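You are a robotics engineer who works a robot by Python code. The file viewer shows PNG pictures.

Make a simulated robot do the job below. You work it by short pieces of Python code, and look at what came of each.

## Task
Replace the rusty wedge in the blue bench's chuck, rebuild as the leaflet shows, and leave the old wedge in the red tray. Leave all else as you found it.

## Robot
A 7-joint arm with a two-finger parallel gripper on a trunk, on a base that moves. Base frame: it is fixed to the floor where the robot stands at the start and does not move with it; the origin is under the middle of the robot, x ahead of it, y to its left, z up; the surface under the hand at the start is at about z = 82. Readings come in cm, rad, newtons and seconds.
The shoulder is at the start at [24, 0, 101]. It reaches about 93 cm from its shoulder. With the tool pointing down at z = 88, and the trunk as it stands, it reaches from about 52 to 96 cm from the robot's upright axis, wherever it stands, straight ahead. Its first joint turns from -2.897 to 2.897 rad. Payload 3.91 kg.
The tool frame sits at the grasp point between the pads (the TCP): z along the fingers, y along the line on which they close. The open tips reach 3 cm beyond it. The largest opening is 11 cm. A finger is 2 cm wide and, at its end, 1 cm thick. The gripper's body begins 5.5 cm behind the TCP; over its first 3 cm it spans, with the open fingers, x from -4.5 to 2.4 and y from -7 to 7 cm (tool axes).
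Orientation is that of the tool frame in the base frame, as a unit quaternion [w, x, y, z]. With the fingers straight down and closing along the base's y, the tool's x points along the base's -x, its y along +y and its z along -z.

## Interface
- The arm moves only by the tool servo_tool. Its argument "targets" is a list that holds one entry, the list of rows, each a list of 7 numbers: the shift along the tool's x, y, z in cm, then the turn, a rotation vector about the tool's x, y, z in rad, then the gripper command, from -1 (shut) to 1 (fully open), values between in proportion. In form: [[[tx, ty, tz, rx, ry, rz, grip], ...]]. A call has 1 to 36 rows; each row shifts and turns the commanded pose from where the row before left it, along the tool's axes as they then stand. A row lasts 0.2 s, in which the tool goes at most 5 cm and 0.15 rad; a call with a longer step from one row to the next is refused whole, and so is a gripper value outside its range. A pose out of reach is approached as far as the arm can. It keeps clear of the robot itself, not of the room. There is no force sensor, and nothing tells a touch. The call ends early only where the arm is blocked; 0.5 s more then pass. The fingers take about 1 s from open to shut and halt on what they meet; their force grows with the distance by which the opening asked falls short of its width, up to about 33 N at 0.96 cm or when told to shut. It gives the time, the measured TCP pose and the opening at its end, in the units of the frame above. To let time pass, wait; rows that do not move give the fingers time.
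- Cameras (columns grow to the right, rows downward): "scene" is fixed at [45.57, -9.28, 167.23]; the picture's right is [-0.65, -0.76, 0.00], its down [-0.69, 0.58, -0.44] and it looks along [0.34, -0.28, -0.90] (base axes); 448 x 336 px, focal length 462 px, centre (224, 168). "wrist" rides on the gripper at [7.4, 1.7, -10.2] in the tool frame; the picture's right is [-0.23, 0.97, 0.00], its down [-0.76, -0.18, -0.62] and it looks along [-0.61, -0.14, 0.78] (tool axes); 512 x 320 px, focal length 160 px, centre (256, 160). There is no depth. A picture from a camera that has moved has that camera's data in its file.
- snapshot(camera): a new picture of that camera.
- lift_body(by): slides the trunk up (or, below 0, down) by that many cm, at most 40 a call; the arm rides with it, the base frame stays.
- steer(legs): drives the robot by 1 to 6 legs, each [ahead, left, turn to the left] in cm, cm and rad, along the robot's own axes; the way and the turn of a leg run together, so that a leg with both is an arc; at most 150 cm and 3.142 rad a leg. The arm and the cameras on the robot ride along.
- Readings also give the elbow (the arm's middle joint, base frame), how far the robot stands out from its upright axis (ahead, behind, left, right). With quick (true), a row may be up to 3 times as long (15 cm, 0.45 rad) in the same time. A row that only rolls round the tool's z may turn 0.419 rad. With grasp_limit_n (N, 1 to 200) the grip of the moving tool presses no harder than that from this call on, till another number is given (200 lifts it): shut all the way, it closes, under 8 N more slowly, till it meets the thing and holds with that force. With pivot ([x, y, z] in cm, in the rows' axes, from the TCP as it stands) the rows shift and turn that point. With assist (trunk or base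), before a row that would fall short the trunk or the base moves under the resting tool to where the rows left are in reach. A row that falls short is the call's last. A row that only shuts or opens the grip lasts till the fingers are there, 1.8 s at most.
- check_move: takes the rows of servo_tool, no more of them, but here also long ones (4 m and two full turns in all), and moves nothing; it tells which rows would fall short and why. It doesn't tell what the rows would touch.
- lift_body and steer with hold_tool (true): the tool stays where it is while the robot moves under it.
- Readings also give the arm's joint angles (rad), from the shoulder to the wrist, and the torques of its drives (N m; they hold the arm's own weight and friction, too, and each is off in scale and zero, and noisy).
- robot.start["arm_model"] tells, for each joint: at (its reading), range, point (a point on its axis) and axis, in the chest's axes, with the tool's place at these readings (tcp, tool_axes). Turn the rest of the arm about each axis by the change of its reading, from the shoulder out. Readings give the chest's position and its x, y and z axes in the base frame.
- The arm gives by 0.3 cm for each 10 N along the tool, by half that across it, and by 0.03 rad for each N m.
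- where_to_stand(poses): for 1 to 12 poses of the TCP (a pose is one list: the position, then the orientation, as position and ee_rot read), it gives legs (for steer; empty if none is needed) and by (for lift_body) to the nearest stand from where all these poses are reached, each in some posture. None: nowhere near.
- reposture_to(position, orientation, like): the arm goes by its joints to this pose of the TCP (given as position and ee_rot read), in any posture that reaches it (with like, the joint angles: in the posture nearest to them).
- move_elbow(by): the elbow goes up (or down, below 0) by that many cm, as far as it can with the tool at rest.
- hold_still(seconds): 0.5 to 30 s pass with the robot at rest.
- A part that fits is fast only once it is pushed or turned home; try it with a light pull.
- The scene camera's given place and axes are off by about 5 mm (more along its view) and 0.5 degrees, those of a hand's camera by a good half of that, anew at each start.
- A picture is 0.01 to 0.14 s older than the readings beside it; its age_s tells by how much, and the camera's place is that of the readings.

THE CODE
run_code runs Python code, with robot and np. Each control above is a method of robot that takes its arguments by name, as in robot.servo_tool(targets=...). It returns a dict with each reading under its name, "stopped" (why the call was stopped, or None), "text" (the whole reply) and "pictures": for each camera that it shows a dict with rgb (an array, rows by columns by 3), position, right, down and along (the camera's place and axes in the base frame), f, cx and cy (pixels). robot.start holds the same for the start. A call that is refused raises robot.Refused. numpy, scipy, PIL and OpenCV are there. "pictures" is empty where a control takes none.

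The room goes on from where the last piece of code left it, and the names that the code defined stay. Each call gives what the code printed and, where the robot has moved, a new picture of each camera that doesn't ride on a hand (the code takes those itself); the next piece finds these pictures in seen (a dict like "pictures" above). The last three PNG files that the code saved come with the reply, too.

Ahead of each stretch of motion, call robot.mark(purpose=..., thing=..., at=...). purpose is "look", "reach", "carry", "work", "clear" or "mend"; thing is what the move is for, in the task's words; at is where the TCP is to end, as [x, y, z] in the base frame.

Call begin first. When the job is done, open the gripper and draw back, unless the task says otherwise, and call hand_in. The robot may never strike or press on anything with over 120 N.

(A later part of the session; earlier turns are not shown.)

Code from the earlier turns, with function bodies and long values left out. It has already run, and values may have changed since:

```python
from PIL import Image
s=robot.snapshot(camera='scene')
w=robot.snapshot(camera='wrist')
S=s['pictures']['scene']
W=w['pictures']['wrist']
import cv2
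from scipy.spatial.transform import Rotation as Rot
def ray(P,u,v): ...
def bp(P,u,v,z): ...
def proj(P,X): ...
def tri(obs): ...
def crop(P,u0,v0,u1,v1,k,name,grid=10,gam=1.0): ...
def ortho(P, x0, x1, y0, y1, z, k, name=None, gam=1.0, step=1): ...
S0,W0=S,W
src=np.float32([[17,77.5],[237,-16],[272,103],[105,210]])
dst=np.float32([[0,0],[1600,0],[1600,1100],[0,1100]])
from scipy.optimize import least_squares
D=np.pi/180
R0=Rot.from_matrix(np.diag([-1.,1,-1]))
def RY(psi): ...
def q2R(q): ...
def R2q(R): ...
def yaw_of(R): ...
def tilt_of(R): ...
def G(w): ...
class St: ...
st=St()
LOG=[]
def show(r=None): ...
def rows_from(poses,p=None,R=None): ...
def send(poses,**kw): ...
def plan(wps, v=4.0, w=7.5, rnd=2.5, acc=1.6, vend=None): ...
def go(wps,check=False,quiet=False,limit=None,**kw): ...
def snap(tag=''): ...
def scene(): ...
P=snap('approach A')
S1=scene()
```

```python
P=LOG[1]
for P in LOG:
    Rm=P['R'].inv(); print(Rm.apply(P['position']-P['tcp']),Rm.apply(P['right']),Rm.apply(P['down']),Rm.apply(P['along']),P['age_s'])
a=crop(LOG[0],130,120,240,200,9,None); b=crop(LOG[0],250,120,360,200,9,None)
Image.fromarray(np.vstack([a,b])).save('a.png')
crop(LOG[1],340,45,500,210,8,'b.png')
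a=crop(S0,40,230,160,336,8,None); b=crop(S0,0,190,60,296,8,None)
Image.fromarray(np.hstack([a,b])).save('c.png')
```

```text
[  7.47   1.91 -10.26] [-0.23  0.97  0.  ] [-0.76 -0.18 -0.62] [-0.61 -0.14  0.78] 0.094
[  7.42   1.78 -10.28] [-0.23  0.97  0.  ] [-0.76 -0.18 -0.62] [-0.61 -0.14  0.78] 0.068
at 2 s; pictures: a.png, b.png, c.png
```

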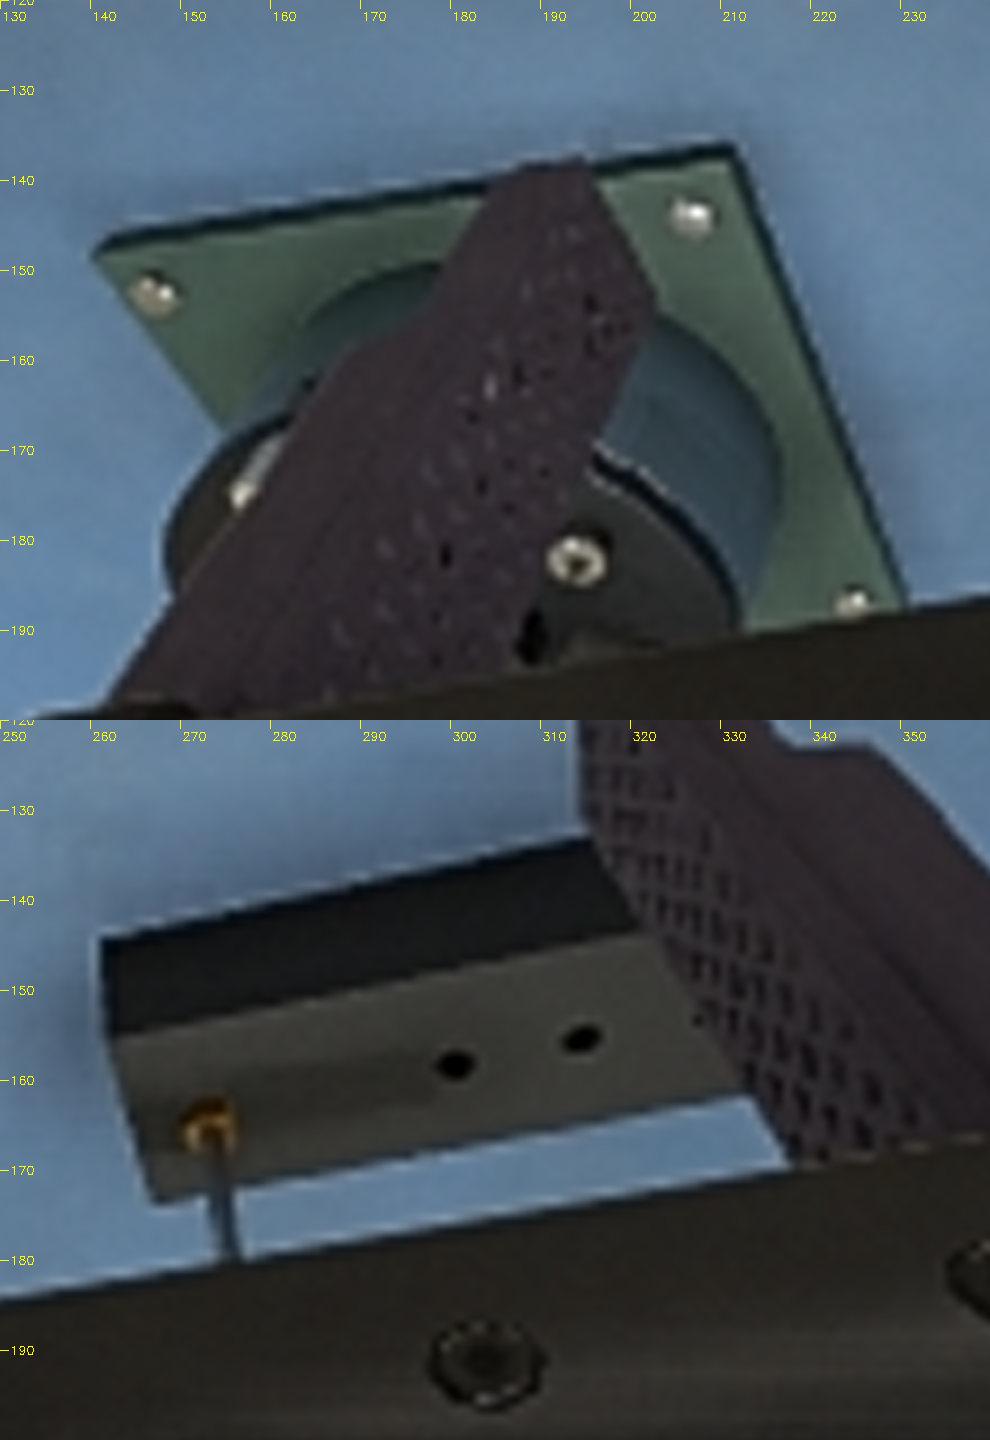

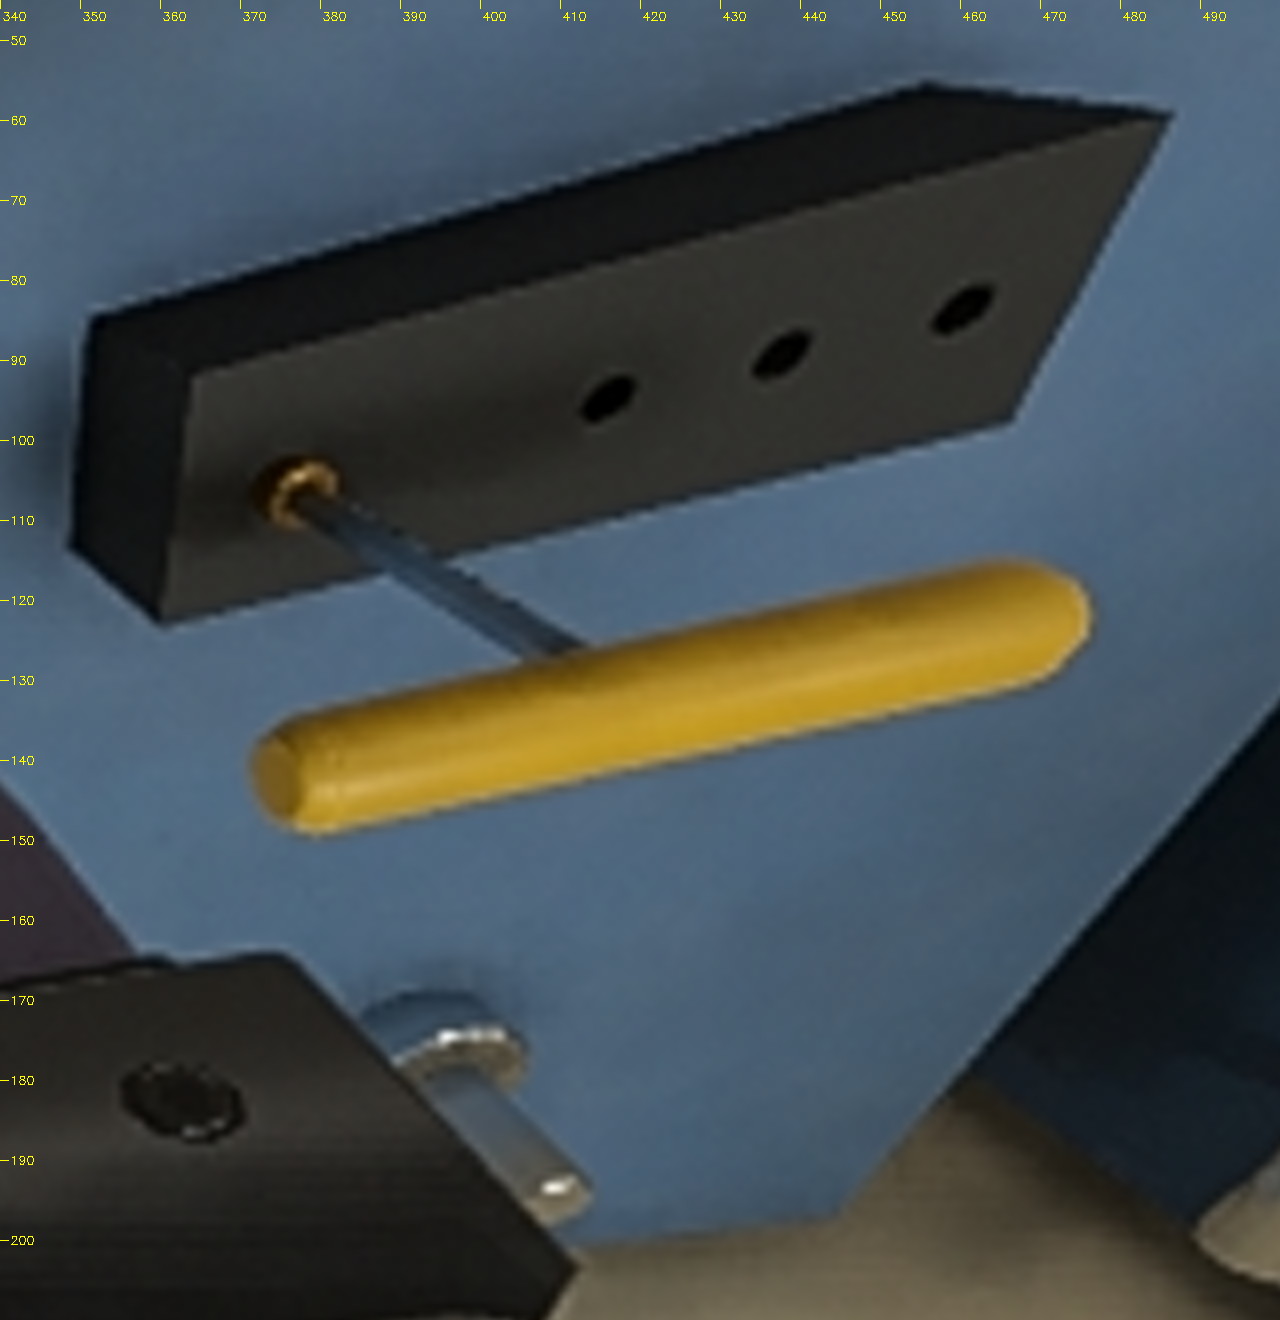

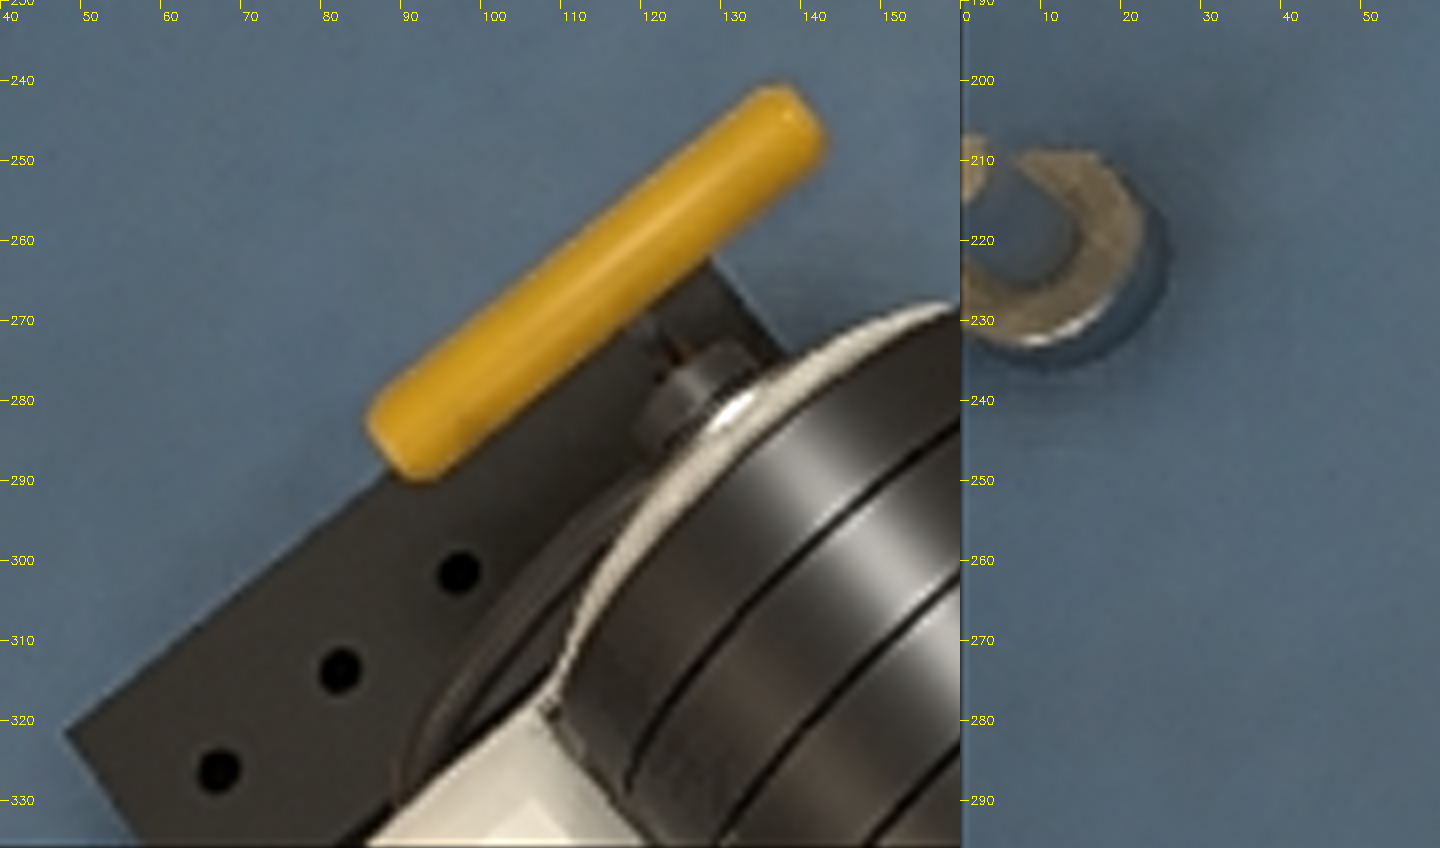

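```python
OBS={}
def ob(pic,org,k,**pts):
    for n,(x,y) in pts.items(): OBS.setdefault(n,{})[pic]=(org[0]+x/k,org[1]+y/k)
ob('S',(150,145),9,sF=(473,267),sR=(868,423),sL=(517,668),wt=(620,432),bFL=(154,506),bNL=(547,1035),bNR=(1093,635),
   A1=(756,470),A2=(649,543),A3=(722,628),A4=(826,553),A5=(883,652),A6=(781,730),B1=(477,356),B2=(488,482),B3=(360,366),B5=(270,404),B6=(281,527),C1=(614,268),C2=(738,311),C3=(776,213),C5=(809,168),C6=(694,125),
   pNL=(535,1128),pNR=(1170,655))
ob('S',(40,230),8,h1=(458,572),h2=(340,670),h3=(219,771),kFL=(65,733),hR=(803,108),hL=(388,453))
ob(1,(176,80),9,sL=(883,445),sR=(402,532),sF=(718,802),wt=(667,634),bNL=(970,28),bNR=(243,177),
   A1=(556,570),A2=(708,541),A3=(672,421),A4=(518,452),A5=(492,298),A6=(662,262),B1=(787,773),B2=(838,672),B3=(893,802),B5=(974,785),B6=(1036,683),C1=(603,803),C2=(504,722),C5=(371,786),C6=(463,858),pNR=(165,122))
ob(1,(340,45),8,h1=(607,398),h2=(781,354),h3=(963,309),kFL=(1015,420),kNR=(190,378),kFR=(163,627),kNL=(1173,115),kb=(303,493),kNRb=(90,318),hR=(275,778))
ob(0,(130,120),9,bNR=(154,293),bNL=(691,216),bFL=(854,604),sL=(577,562),pNR=(92,255),pNL=(733,158))
ob(0,(250,40),9,h1=(455,1065),h2=(582,1039),kNR=(110,1039),kFR=(155,1205),kb=(210,1130),kNRb=(99,940))
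def camR(P): return np.stack([P['right'],P['down'],P['along']],1)
CAL={'w':np.zeros(6),'s':np.zeros(6),'pp':{}}
def corr(P,c,e=None):
    Rm=camR(P); Q=dict(P); R2=Rm@Rot.from_rotvec(c[3:6]*D).as_matrix(); pos=np.array(P['position'])+Rm@c[:3]
    if e is not None: pos=pos+e[:3]; R2=Rot.from_rotvec(e[3:]*D).as_matrix()@R2
    Q['position']=pos; Q['right'],Q['down'],Q['along']=R2.T; return Q
def cam(i,pp=True):
    if i=='S': return corr(S0,CAL['s'])
    return corr(LOG[i],CAL['w'],CAL['pp'].get(i) if pp else None)
def sc(P): return corr(P,CAL['s'])
PT={}
def BA(sp=0.04,sr=0.08,verbose=True,sig=0.35):
    names=[n for n in OBS if len(OBS[n])>=2]; pics=sorted({i for n in names for i in OBS[n] if i!='S'})
    X0=[tri([(cam(i),*uv) for i,uv in OBS[n].items()])[0] for n in names]
    x0=np.r_[CAL['w'],CAL['s'],np.zeros(6*len(pics)),np.ravel(X0)]
    def f(x,det=False):
        C={'S':corr(S0,x[6:12])}
        for j,i in enumerate(pics): C[i]=corr(LOG[i],x[:6],x[12+6*j:18+6*j])
        X=x[12+6*len(pics):].reshape(-1,3); res=[];dd=[]
        for n,Xn in zip(names,X):
            for i,uv in OBS[n].items():
                e=proj(C[i],Xn)-uv; res+=list(e/sig); dd.append((n,i,e))
        if det: return dd
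        return np.r_[res,x[:6]/[.25,.25,.3,.3,.3,.3],x[6:12]/[.5,.5,.9,.5,.5,.5],(x[12:12+6*len(pics)].reshape(-1,6)/([sp]*3+[sr]*3)).ravel()]
    s=least_squares(f,x0,loss='soft_l1',f_scale=2); x=s.x
    cov=np.linalg.inv(s.jac.T@s.jac); sd=np.sqrt(np.diag(cov))
    CAL['w']=x[:6];CAL['s']=x[6:12];CAL['pp']={i:x[12+6*j:18+6*j] for j,i in enumerate(pics)}
    X=x[12+6*len(pics):].reshape(-1,3); SD=sd[12+6*len(pics):].reshape(-1,3)
    print('w',x[:6],sd[:6]);print('s',x[6:12],sd[6:12])
    for n,a,b in zip(names,X,SD):
        PT[n]=a
        if verbose: print(n,a,b,len(OBS[n]))
    dd=f(x,True); print('rms',np.sqrt(np.mean([e@e/2 for _,_,e in dd])),[(n,i,e) for n,i,e in dd if np.abs(e).max()>0.8])
BA()
```

```text
w [ 0.02  0.02 -0.01  0.11  0.11  0.11] [0.24 0.23 0.29 0.25 0.23 0.21]
s [0.07 0.06 0.18 0.2  0.45 0.28] [0.38 0.35 0.39 0.26 0.28 0.23]
sF [ 75.85 -30.61  89.68] [0.35 0.29 0.4 ] 2
sR [ 67.88 -34.38  89.93] [0.36 0.32 0.54] 2
sL [ 68.5  -25.68  89.84] [0.31 0.27 0.34] 3
wt [ 70.7  -30.21  90.78] [0.34 0.28 0.43] 2
bFL [ 78.59 -23.53  82.84] [0.37 0.3  0.44] 2
bNL [ 64.02 -22.52  82.9 ] [0.31 0.28 0.36] 3
bNR [ 63.01 -37.01  82.99] [0.32 0.3  0.42] 3
A1 [ 67.75 -31.16  92.72] [0.34 0.29 0.46] 2
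A2 [ 68.04 -28.7   92.4 ] [0.33 0.28 0.43] 2
A3 [ 65.81 -28.64  92.47] [0.33 0.28 0.5 ] 2
A4 [ 65.55 -31.    92.83] [0.34 0.3  0.55] 2
A5 [ 63.67 -30.89  91.44] [0.38 0.34 0.83] 2
A6 [ 63.6  -28.2   92.04] [0.33 0.28 0.59] 2
B1 [ 73.26 -28.66  92.3 ] [0.34 0.28 0.38] 2
B2 [ 71.01 -27.17  92.55] [0.33 0.27 0.39] 2
B3 [ 74.72 -26.9   91.99] [0.33 0.28 0.37] 2
B5 [ 75.71 -25.32  90.84] [0.34 0.28 0.37] 2
B6 [ 73.48 -23.83  90.87] [0.33 0.28 0.37] 2
C1 [ 72.93 -32.01  92.45] [0.34 0.29 0.39] 2
C2 [ 70.59 -33.15  92.54] [0.34 0.29 0.41] 2
C5 [ 72.69 -36.94  90.79] [0.35 0.31 0.42] 2
C6 [ 74.92 -35.8   90.91] [0.35 0.3  0.4 ] 2
pNL [ 62.84 -21.11  82.43] [0.32 0.29 0.44] 2
pNR [ 61.69 -38.08  82.72] [0.32 0.3  0.42] 3
h1 [70.45 -2.64 85.89] [0.32 0.29 0.34] 3
h2 [70.39  0.39 85.87] [0.33 0.3  0.34] 3
h3 [70.33  3.43 85.86] [0.33 0.31 0.35] 2
kFL [73.04  5.47 85.92] [0.34 0.32 0.36] 2
hR [ 70.71 -13.71  95.12] [0.3  0.27 0.31] 2
kNR [ 67.94 -10.67  85.69] [0.32 0.29 0.34] 2
kFR [ 73.4  -10.59  85.91] [0.33 0.29 0.35] 2
kb [70.44 -8.72 86.76] [0.32 0.29 0.34] 2
kNRb [ 67.75 -10.77  81.61] [0.33 0.3  0.36] 2
rms 0.11765393698436555 []
at 2 s; pictures: none, as the robot has not moved
```

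```python
go([(65.7,-29.85,97,-4,G(4.6))])
P=snap('above A')
Rm=P['R'].inv(); print(Rm.apply(P['position']-P['tcp']))
crop(P,0,0,512,320,3,'w.png',grid=50)
crop(P,176,80,336,200,9,'w2.png')
```

```text
t 3.6 pos [ 65.8  -30.11  97.03] d [ 0.1  -0.26  0.03] yaw -3.78 tilt [ 0.11 -0.  ] w 4.57 stop None
   q [-0.24  1.87  1.42  1.65  1.26  1.69  1.76] tau [-0.03 15.46 -9.15 -1.7   0.07 -0.01  0.05] elb [58.04, 4.95, 112.0] chest [14.0, 0.09, 101.05]
pic 2 above A
[  7.3    1.92 -10.11]
at 4 s; pictures: scene, w.png, w2.png
```

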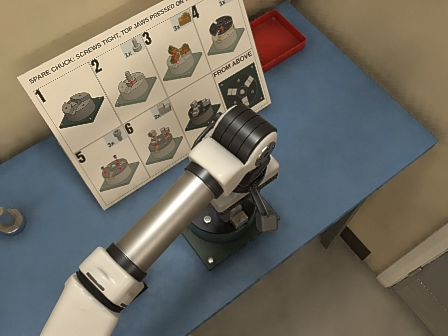

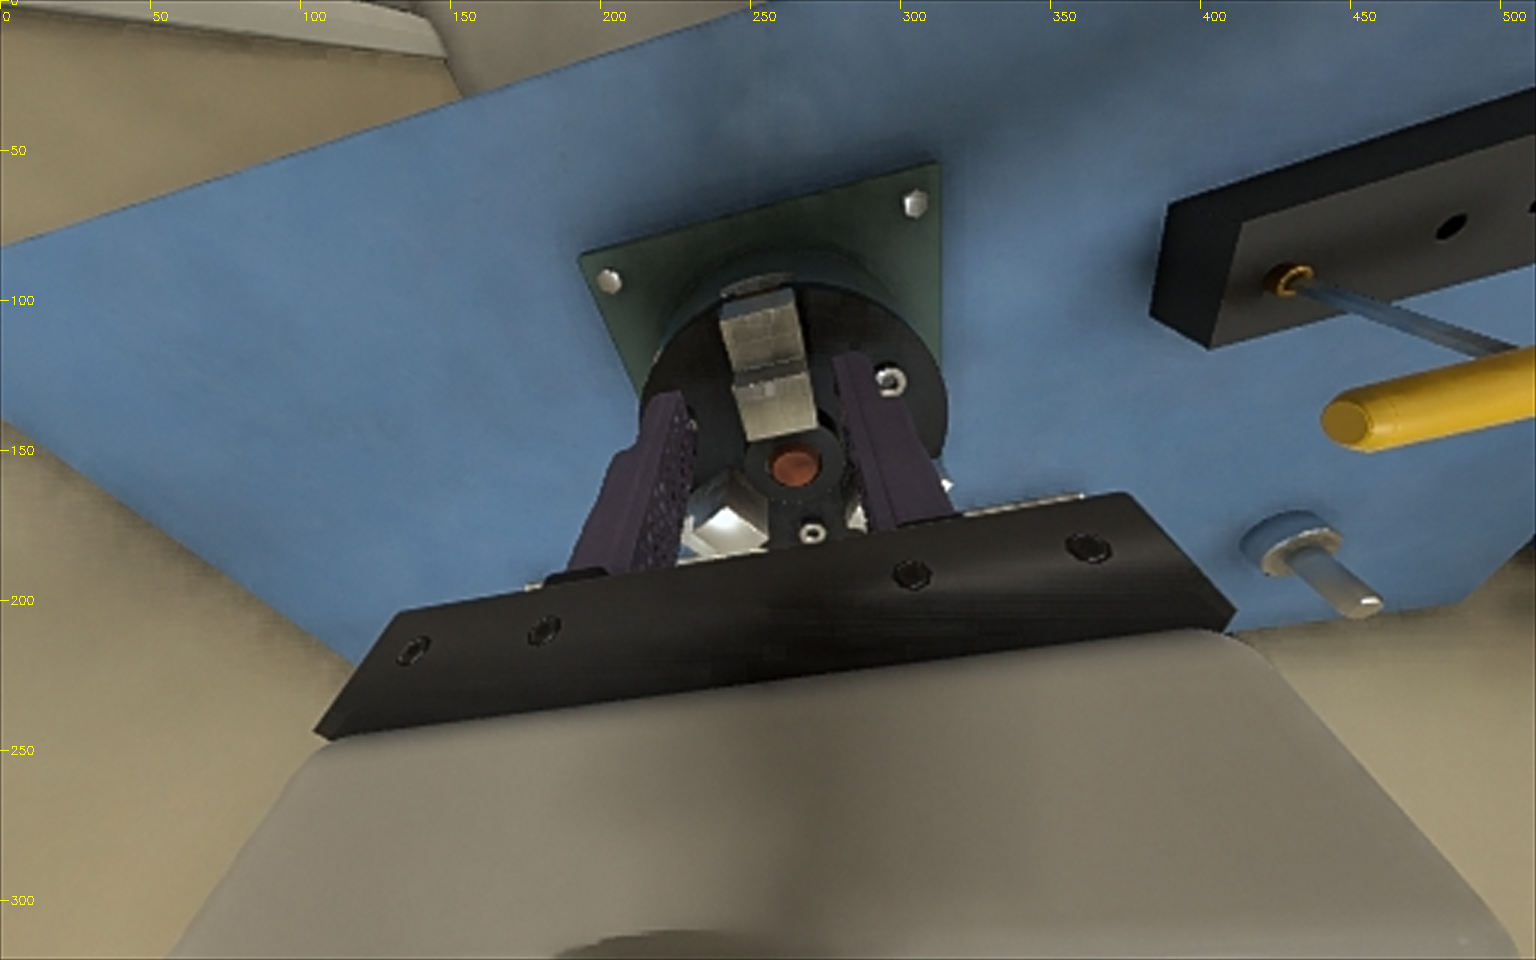

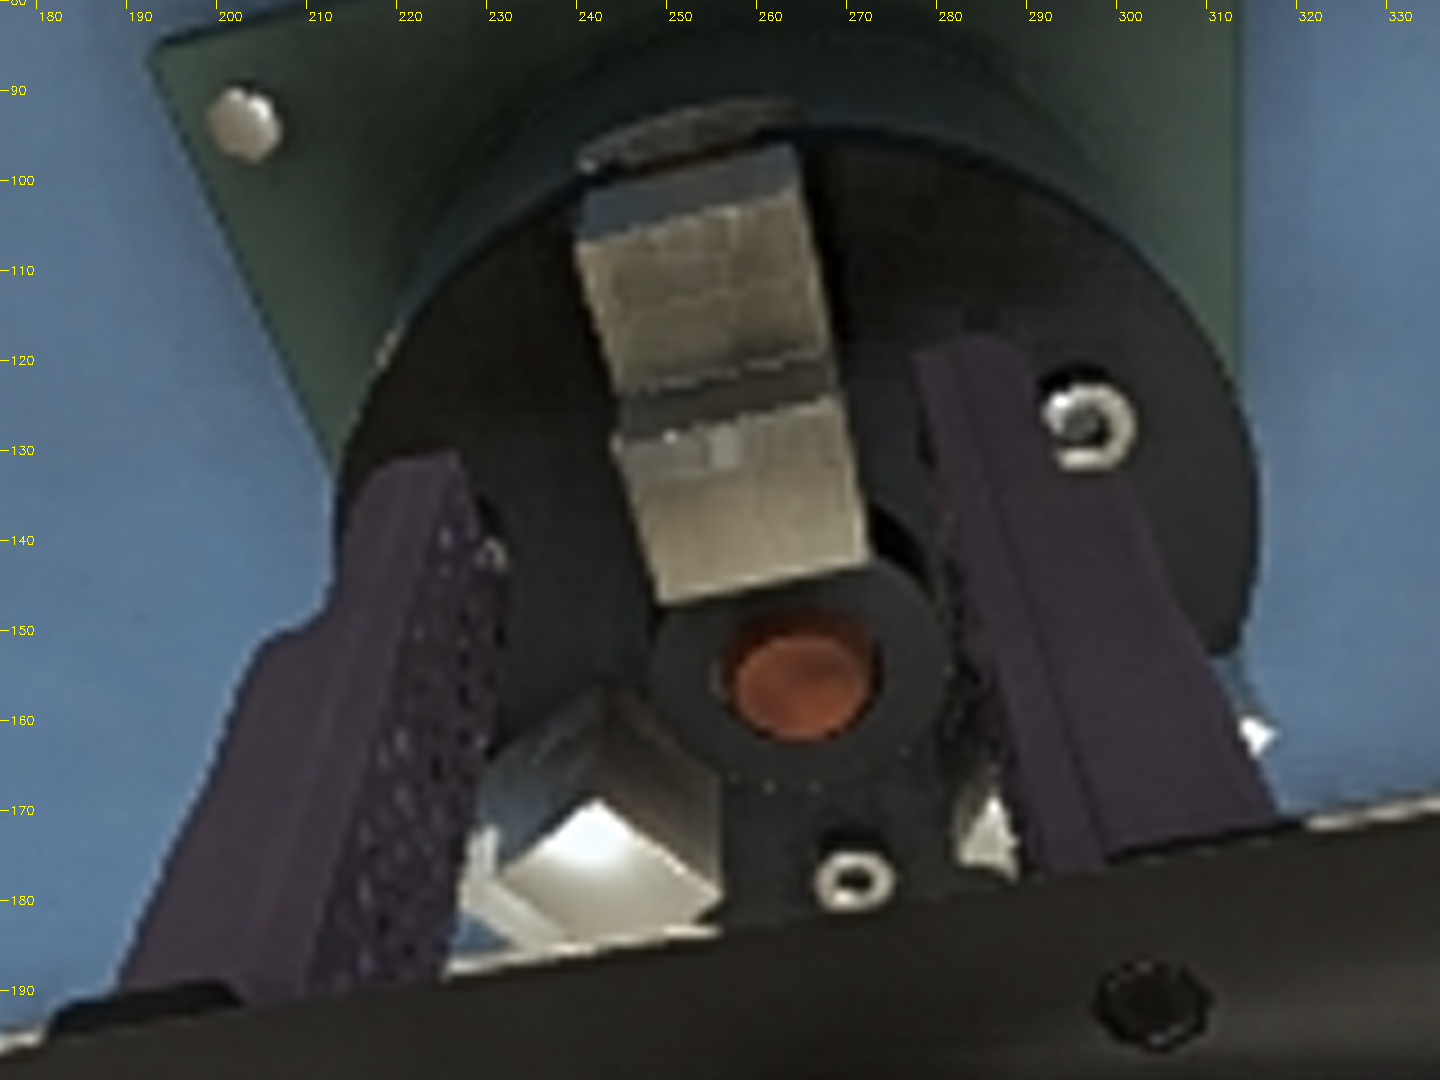

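```python
ob(2,(176,80),9,sL=(1089,426),sF=(854,880),wt=(800,686),bNR=(244,125),A1=(659,606),A2=(872,563),A3=(839,398),A4=(611,438),A5=(577,241),A6=(803,190),C1=(724,896),C2=(597,797),pNR=(146,60))
ob(2,(0,0),3,bNL=(916,203),h1=(1451,227),kNR=(1241,222),kFR=(1209,349),kb=(1296,280),kNRb=(1168,204),hR=(1347,422))
BA(sp=0.08)
print(CAL['pp'])
CN=np.mean([P['R'].inv().apply(P['position']-P['tcp']) for P in LOG],0)
RN=Rot.from_matrix([P['R'].inv().as_matrix()@camR(P) for P in LOG]).mean().as_matrix()
print(CN,np.round(RN,4).tolist())
def toolcam():
    T=dict(LOG[0]); T['position']=CN.copy(); T['right'],T['down'],T['along']=RN.T; return corr(T,CAL['w'])
T=toolcam()
for n,(u,v) in dict(r46=(277.7,118.9),l46=(226.9,130.2),r8=(299.3,114.7),r8f=(300,134),l8=(206.5,134.9),l8f=(214.7,151),l11=(194.8,137.5),l11f=(203,153)).items(): print(n,bp(T,u,v,3))
```

```text
w [ 0.02  0.04 -0.01  0.14  0.16  0.08] [0.23 0.23 0.29 0.24 0.23 0.22]
s [0.05 0.11 0.29 0.21 0.43 0.2 ] [0.37 0.35 0.41 0.25 0.27 0.23]
sF [ 75.79 -30.51  89.8 ] [0.34 0.28 0.36] 3
sR [ 67.89 -34.32  89.95] [0.35 0.32 0.53] 2
sL [ 68.43 -25.58  89.96] [0.3  0.27 0.33] 4
wt [ 70.63 -30.12  91.  ] [0.32 0.27 0.37] 3
bFL [ 78.55 -23.46  82.89] [0.37 0.3  0.43] 2
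bNL [ 63.97 -22.45  83.06] [0.3  0.28 0.35] 4
bNR [ 63.02 -36.97  83.02] [0.31 0.3  0.41] 4
A1 [ 67.82 -31.19  92.58] [0.32 0.28 0.4 ] 3
A2 [ 67.99 -28.61  92.54] [0.31 0.27 0.37] 3
A3 [ 65.66 -28.48  92.85] [0.31 0.26 0.4 ] 3
A4 [ 65.7 -31.1  92.3] [0.33 0.28 0.49] 3
A5 [ 63.68 -30.84  91.45] [0.33 0.29 0.64] 3
A6 [ 63.84 -28.29  91.42] [0.31 0.26 0.46] 3
B1 [ 73.24 -28.6   92.34] [0.33 0.28 0.38] 2
B2 [ 70.99 -27.11  92.59] [0.32 0.27 0.39] 2
B3 [ 74.7  -26.83  92.03] [0.33 0.28 0.37] 2
B5 [ 75.68 -25.25  90.89] [0.34 0.28 0.37] 2
B6 [ 73.45 -23.77  90.92] [0.33 0.27 0.37] 2
C1 [ 72.92 -31.94  92.48] [0.33 0.28 0.35] 3
C2 [ 70.63 -33.08  92.47] [0.33 0.28 0.37] 3
C5 [ 72.69 -36.86  90.82] [0.34 0.31 0.42] 2
C6 [ 74.9  -35.72  90.95] [0.35 0.3  0.4 ] 2
pNL [ 62.83 -21.08  82.48] [0.32 0.29 0.44] 2
pNR [ 61.73 -38.06  82.72] [0.31 0.3  0.41] 4
h1 [70.41 -2.62 85.94] [0.32 0.3  0.34] 4
h2 [70.32  0.39 85.95] [0.33 0.3  0.35] 3
h3 [70.26  3.42 85.93] [0.33 0.32 0.36] 2
kFL [72.96  5.46 85.99] [0.34 0.33 0.36] 2
hR [ 70.61 -13.68  95.23] [0.3  0.27 0.31] 3
kNR [ 67.84 -10.66  85.81] [0.31 0.29 0.33] 3
kFR [ 73.39 -10.55  85.89] [0.32 0.29 0.34] 3
kb [70.41 -8.7  86.83] [0.31 0.29 0.33] 3
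kNRb [ 67.78 -10.73  81.53] [0.32 0.3  0.35] 3
rms 0.17563079402187595 []
{0: array([-0.02, -0.01, -0.  , -0.01,  0.01,  0.03]), 1: array([-0.  ,  0.05,  0.01, -0.01, -0.02,  0.  ]), 2: array([ 0.02, -0.04, -0.  ,  0.04,  0.01, -0.03])}
[  7.4    1.87 -10.22] [[-0.2259, -0.7623, -0.6065], [0.9741, -0.1763, -0.1413], [0.0007, -0.6227, 0.7824]]
r46 [1.2  2.45 3.  ]
l46 [ 1.16 -2.27  3.  ]
r8 [1.16 4.32 3.  ]
r8f [-0.77  4.27  3.  ]
l8 [ 1.13 -4.31  3.  ]
l8f [-0.78 -4.26  3.  ]
l11 [ 1.12 -5.5   3.  ]
l11f [-0.74 -5.52  3.  ]
at 4 s; pictures: none, as the robot has not moved
```

```python
for i in range(2):
    s=robot.snapshot(camera='wrist'); Q=s['pictures']['wrist']; print(list(s.keys()),Q['position'],np.round(Q['along'],4).tolist(),LOG[2]['position'],np.round(LOG[2]['along'],4).tolist())
r=robot.hold_still(seconds=0.5); print(r['text'])
Q=robot.snapshot(camera='wrist')['pictures']['wrist']; print(Q['position'],np.round(Q['along'],4).tolist())
print(robot.check_move(targets=[[[0,0,0,0,0,0,0]]]))
```

```text
['stopped', 'text', 'taken', 'pictures'] [ 58.62 -27.71 107.13] [0.5961, -0.1802, -0.7824] [ 58.62 -27.71 107.13] [0.5961, -0.1802, -0.7824]
['stopped', 'text', 'taken', 'pictures'] [ 58.62 -27.71 107.13] [0.5961, -0.1802, -0.7824] [ 58.62 -27.71 107.13] [0.5961, -0.1802, -0.7824]
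time: 4.1
position: [65.8, -30.08, 97.06]
ee_rot: [0.001, 0.032, 0.999, 0.0]
gripper_width: 4.57
joint angles: [-0.244, 1.869, 1.419, 1.649, 1.26, 1.693, 1.759]
joint torques: [-0.66, 15.53, -8.6, -1.57, 0.03, -0.01, 0.03]
elbow: [58.1, 4.92, 111.96]
trunk travel left (down, up): [-52.5, 15.7]
robot x, y, heading: [-0.26, 0.02, 0.002]
stands out: [70.4, 34.0, 34.0, 35.7]
chest position: [14.0, 0.09, 101.05]
chest axes: [[1.0, 0.0, 0.0], [0.0, 1.0, 0.0], [0.0, 0.0, 1.0]]
[ 58.6  -27.69 107.14] [0.5972, -0.1803, -0.7816]
{'stopped': None, 'text': 'every row is in reach', 'every row is in reach': '', 'pictures': {}}
at 4 s; pictures: scene
```

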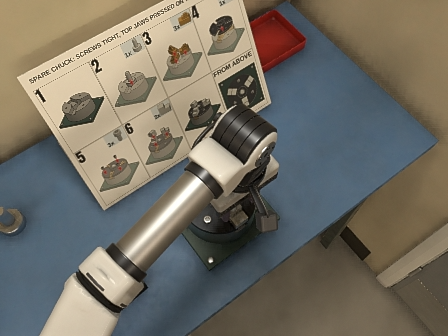

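```python
def circ(c,r,z,n=120): t=np.linspace(0,2*np.pi,n); return np.stack([c[0]+r*np.cos(t),c[1]+r*np.sin(t),np.full(n,z)],1)
def overlay(P,box,k,curves,name=None,gam=0.7,grid=10):
    o=crop(P,*box,k,None,gam=gam,grid=grid); cols=[(255,0,0),(0,255,0),(0,255,255),(255,0,255),(255,160,0),(255,255,255)]
    for j,c in enumerate(curves):
        c=np.atleast_2d(c); uv=(proj(P,c)-box[:2])*k
        if len(c)==1: cv2.drawMarker(o,tuple(int(a) for a in uv[0]),cols[j%6],cv2.MARKER_CROSS,10,1)
        else: cv2.polylines(o,[(uv*8).astype(np.int32)],False,cols[j%6],1,cv2.LINE_AA,3)
    if name: Image.fromarray(o).save(name)
    return o
def fitcirc(obs,x0):
    def f(x): 
        return np.concatenate([[np.linalg.norm(bp(P,org[0]+u/k,org[1]+v/k,x[2])[:2]-x[:2])-x[3] for u,v in pts] for P,org,k,pts in obs])
    s=least_squares(f,x0); return s.x,np.round(s.fun,2)
print(fitcirc([(cam('S'),(150,145),9,[(963,500),(620,160),(625,793),(400,720),(330,640),(900,680),(400,236),(900,290),(320,335)]),
 (cam(1),(176,80),9,[(308,500),(1031,530),(720,224),(900,290),(400,310),(350,690),(1000,400)]),
 (cam(2),(176,80),9,[(336,500),(1259,520),(900,146),(1100,235),(450,285),(1240,650)])],[70.7,-30.1,89.5,6.7]))
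C=np.array([70.7,-30.14])
cur=[circ(C,6.6,89.5),circ(C,2.0,91.3),circ(C,0.95,91.0),circ(C,6.6,82.6)]
overlay(cam('S'),(160,150,280,260),9,cur,'a.png');overlay(cam(1),(196,80,316,190),9,cur,'b.png');overlay(cam(2),(200,75,330,190),9,cur,'c.png')
```

```text
(array([ 70.63, -30.15,  89.17,   6.92]), array([ 0.  ,  0.04, -0.01,  0.03, -0.03,  0.24,  0.03,  0.04, -0.05, -0.13, -0.04,  0.01,  0.08,  0.04,  0.05,  0.07, -0.09, -0.06, -0.04, -0.12,
       -0.1 ,  0.04]))
at 4 s; pictures: a.png, b.png, c.png
```

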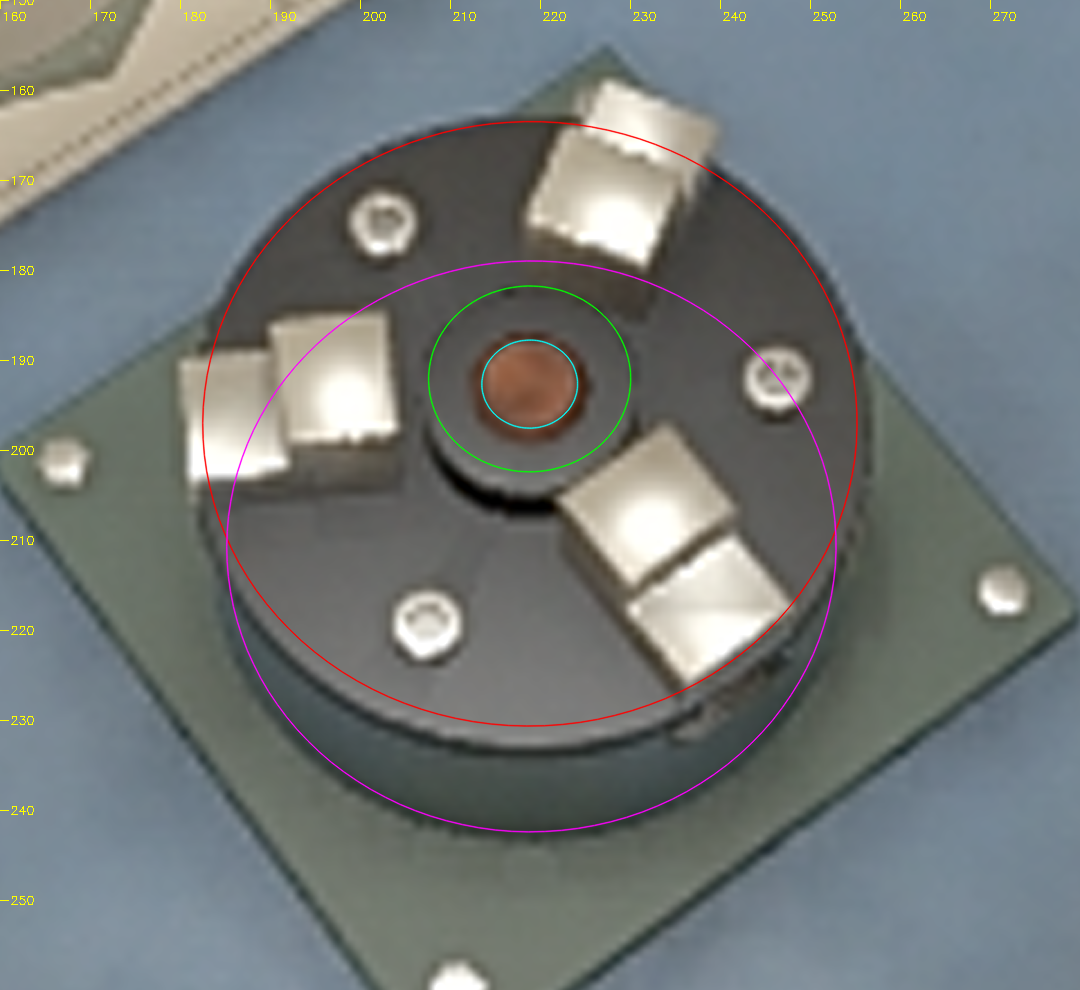

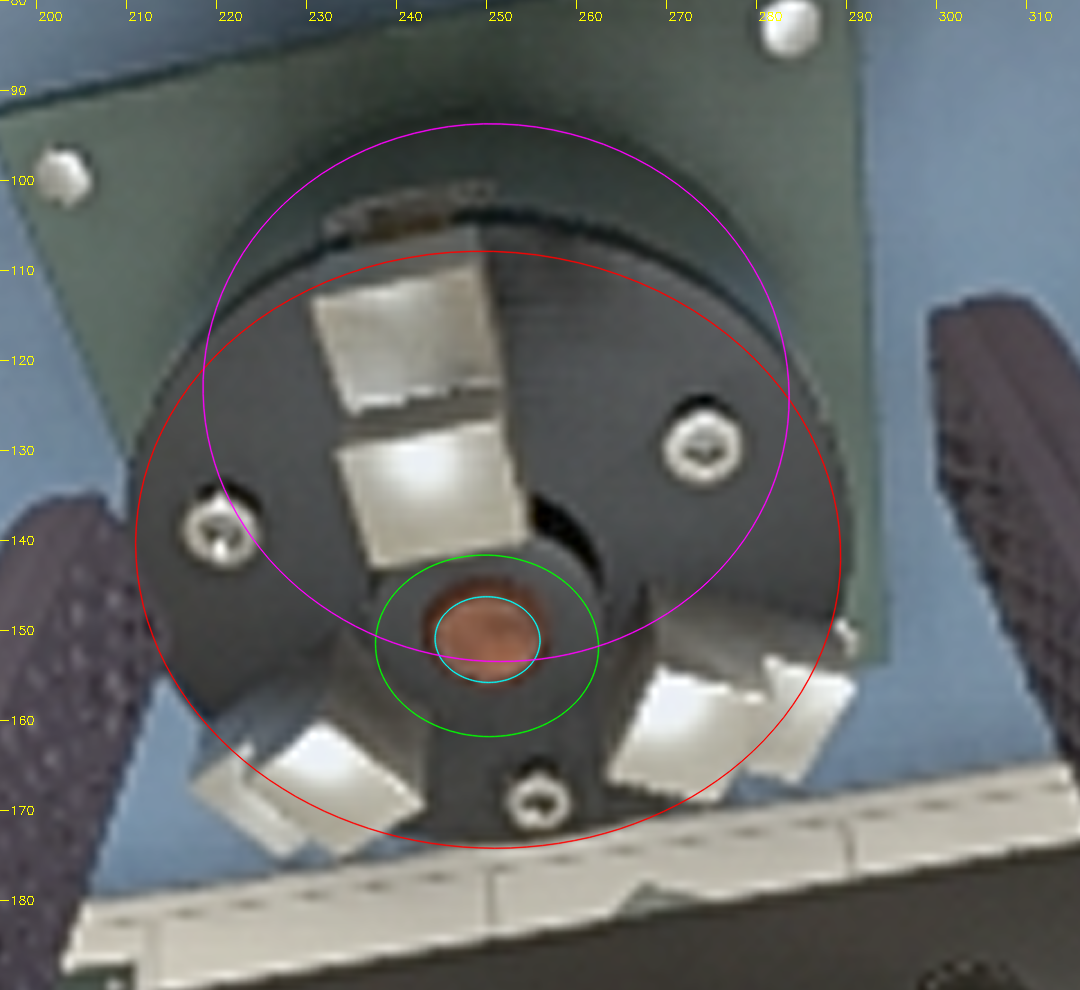

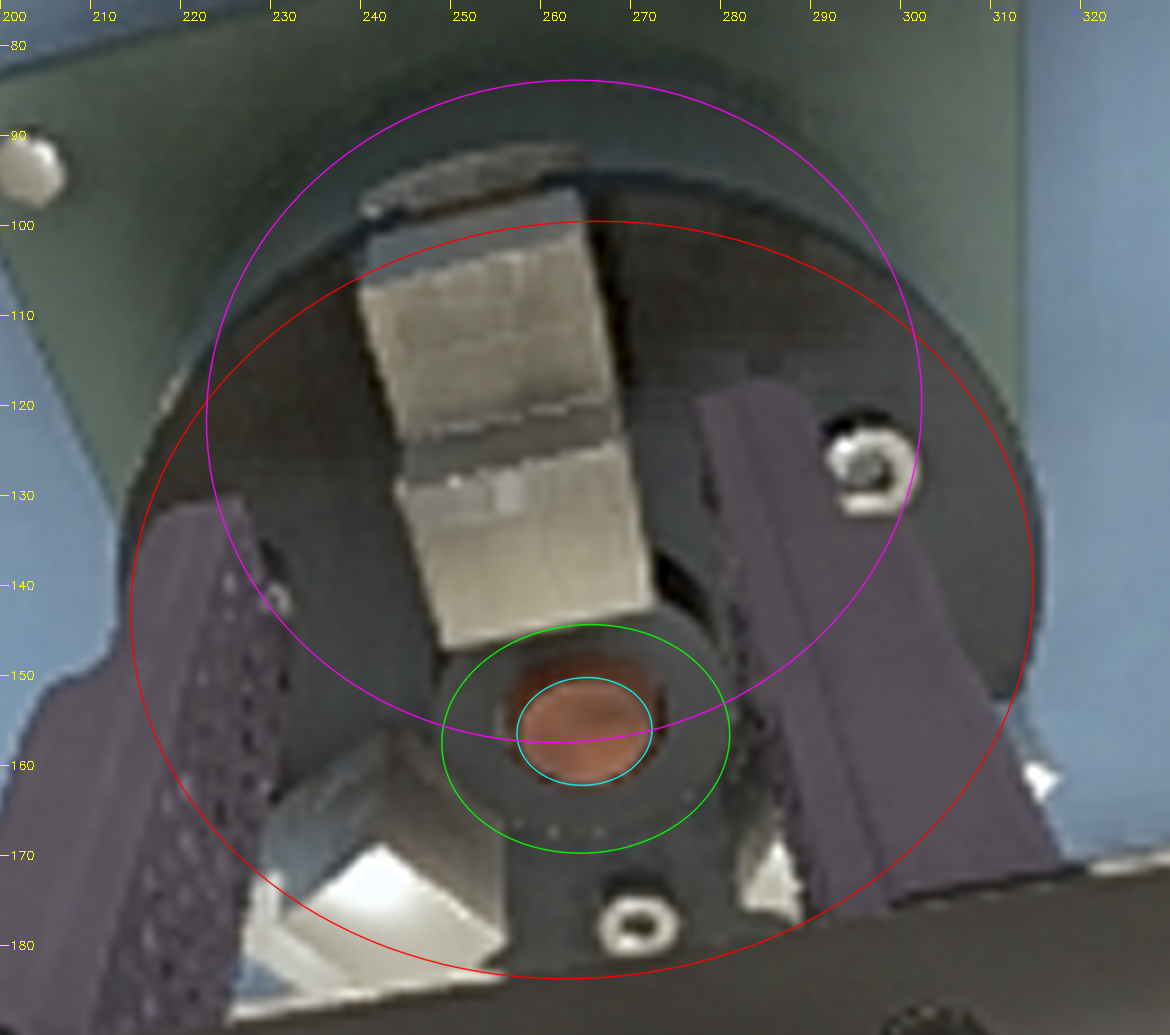

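```python
def est(P=None):
    P=P or robot.snapshot(camera='wrist')['pictures']['wrist']
    Rc=Rot.from_matrix(camR(P)@RN.T); pc=np.array(P['position'])-Rc.apply(CN)
    pr=np.array(st.r['position']); Rr=q2R(st.r['ee_rot'])
    return (pc+pr)/2,Rot.concatenate([Rc,Rr]).mean(),pc,Rc
def rep(tag=''):
    p,R,pc,Rc=est(); print(tag,'est',p,'cam',pc,'cmd',st.p,'yaw %.2f'%yaw_of(R),'tilt',tilt_of(R),'w',st.r['gripper_width'])
def rebase():
    p,R,_,_=est(); st.p=p; st.R=R; st.psi+= (yaw_of(R)-st.psi+180)%360-180
def grip(w,limit=None):
    g=-1.0 if w is None else G(w)
    r=robot.servo_tool(targets=[[[0,0,0,0,0,0,g]]],**({'grasp_limit_n':limit} if limit else {})); st.r=r; st.g=g; return r
rep('before'); rebase()
go([(65.8,-29.78,92.8,-4,G(4.4))],v=2.0,acc=1.0); rep('down')
P=snap('at A open'); crop(P,190,80,330,190,9,'a.png',gam=.8)
```

```text
before est [ 65.84 -30.07  96.98] cam [ 65.88 -30.04  96.93] cmd [ 65.7  -29.85  97.  ] yaw -3.77 tilt [0.1  0.02] w 4.57
t 5.7 pos [ 65.61 -29.56  92.92] d [-0.19  0.22  0.12] yaw -4.24 tilt [-0.12 -0.22] w 4.38 stop None
   q [-0.27  1.81  1.46  1.71  1.31  1.64  1.75] tau [ 0.05 15.63 -8.52 -1.51  0.    0.05 -0.03] elb [58.32, 5.88, 110.3] chest [14.0, 0.09, 101.05]
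down est [ 65.63 -29.57  92.97] cam [ 65.66 -29.59  93.01] cmd [ 65.8  -29.78  92.8 ] yaw -4.22 tilt [-0.09 -0.21] w 4.38
pic 3 at A open
at 6 s; pictures: scene, a.png
```

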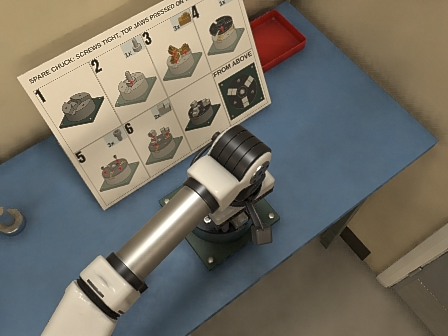

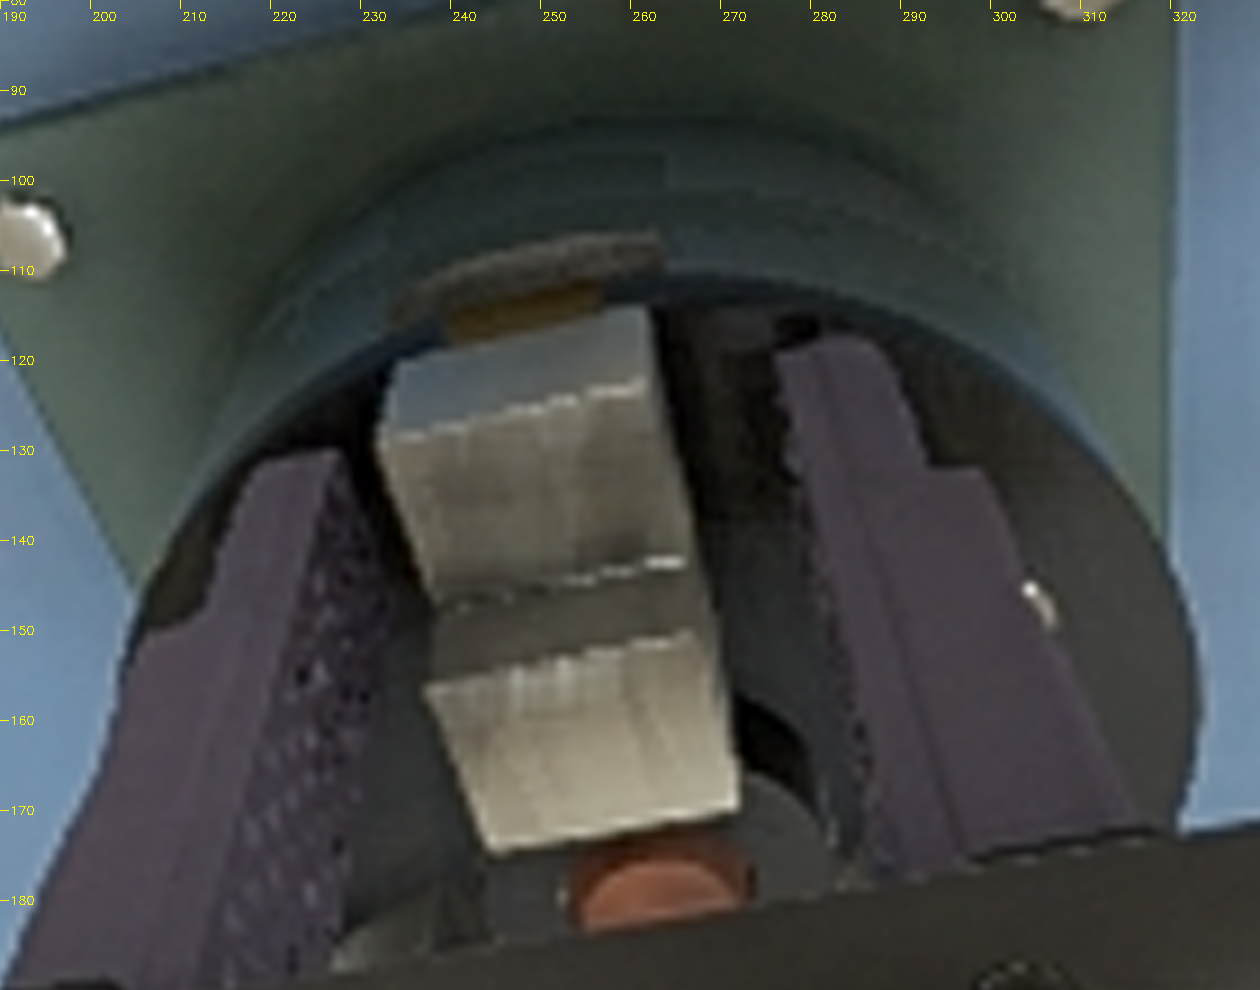

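```python
# the controller keeps its commanded pose between calls: restore my book-keeping
st.p=np.array([65.65,-29.56,92.82]); st.psi=-4.23
st.R=Rot.from_rotvec(np.array([-0.02,0.10,0])*D)*RY(-4.23); print(tilt_of(st.R))
ob(3,(190,80),9,A1=(489,853),A2=(740,807),A3=(693,632),A4=(423,686),A5=(378,437),A6=(651,383))
ob(3,(0,0),1,bNR=(192.6,106.5))
BA(sp=0.08,verbose=False); print(CAL['pp'])
T=toolcam()
for n in ['A1','A2','A3','A4','A5','A6']:
    z=0.45 if n in 'A1A2A3A4' else 1.8
    print(n,PT[n],bp(T,*OBS[n][3],z))
crop(LOG[3],0,0,512,320,3,'w.png',grid=50)
```

```text
[-0.1  -0.02]
w [ 0.01  0.04 -0.02  0.11  0.15  0.08] [0.23 0.23 0.29 0.23 0.21 0.22]
s [0.   0.14 0.34 0.24 0.47 0.19] [0.36 0.35 0.4  0.25 0.26 0.23]
rms 0.1796483620418204 []
{0: array([-0.02, -0.02,  0.01, -0.02,  0.01,  0.03]), 1: array([-0.  ,  0.06,  0.02, -0.02, -0.02,  0.01]), 2: array([ 0.02, -0.03,  0.02,  0.03,  0.02, -0.03]), 3: array([-0.01, -0.01, -0.04,  0.03, -0.01, -0.01])}
A1 [ 67.82 -31.19  92.61] [-2.35 -1.46  0.45]
A2 [ 67.98 -28.61  92.59] [-2.31  1.15  0.45]
A3 [ 65.73 -28.5   92.71] [-0.11  1.09  0.45]
A4 [ 65.58 -31.02  92.67] [-0.14 -1.48  0.45]
A5 [ 63.75 -30.89  91.26] [ 1.77 -1.45  1.8 ]
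A6 [ 63.8  -28.3   91.62] [1.72 1.12 1.8 ]
at 6 s; pictures: w.png
```

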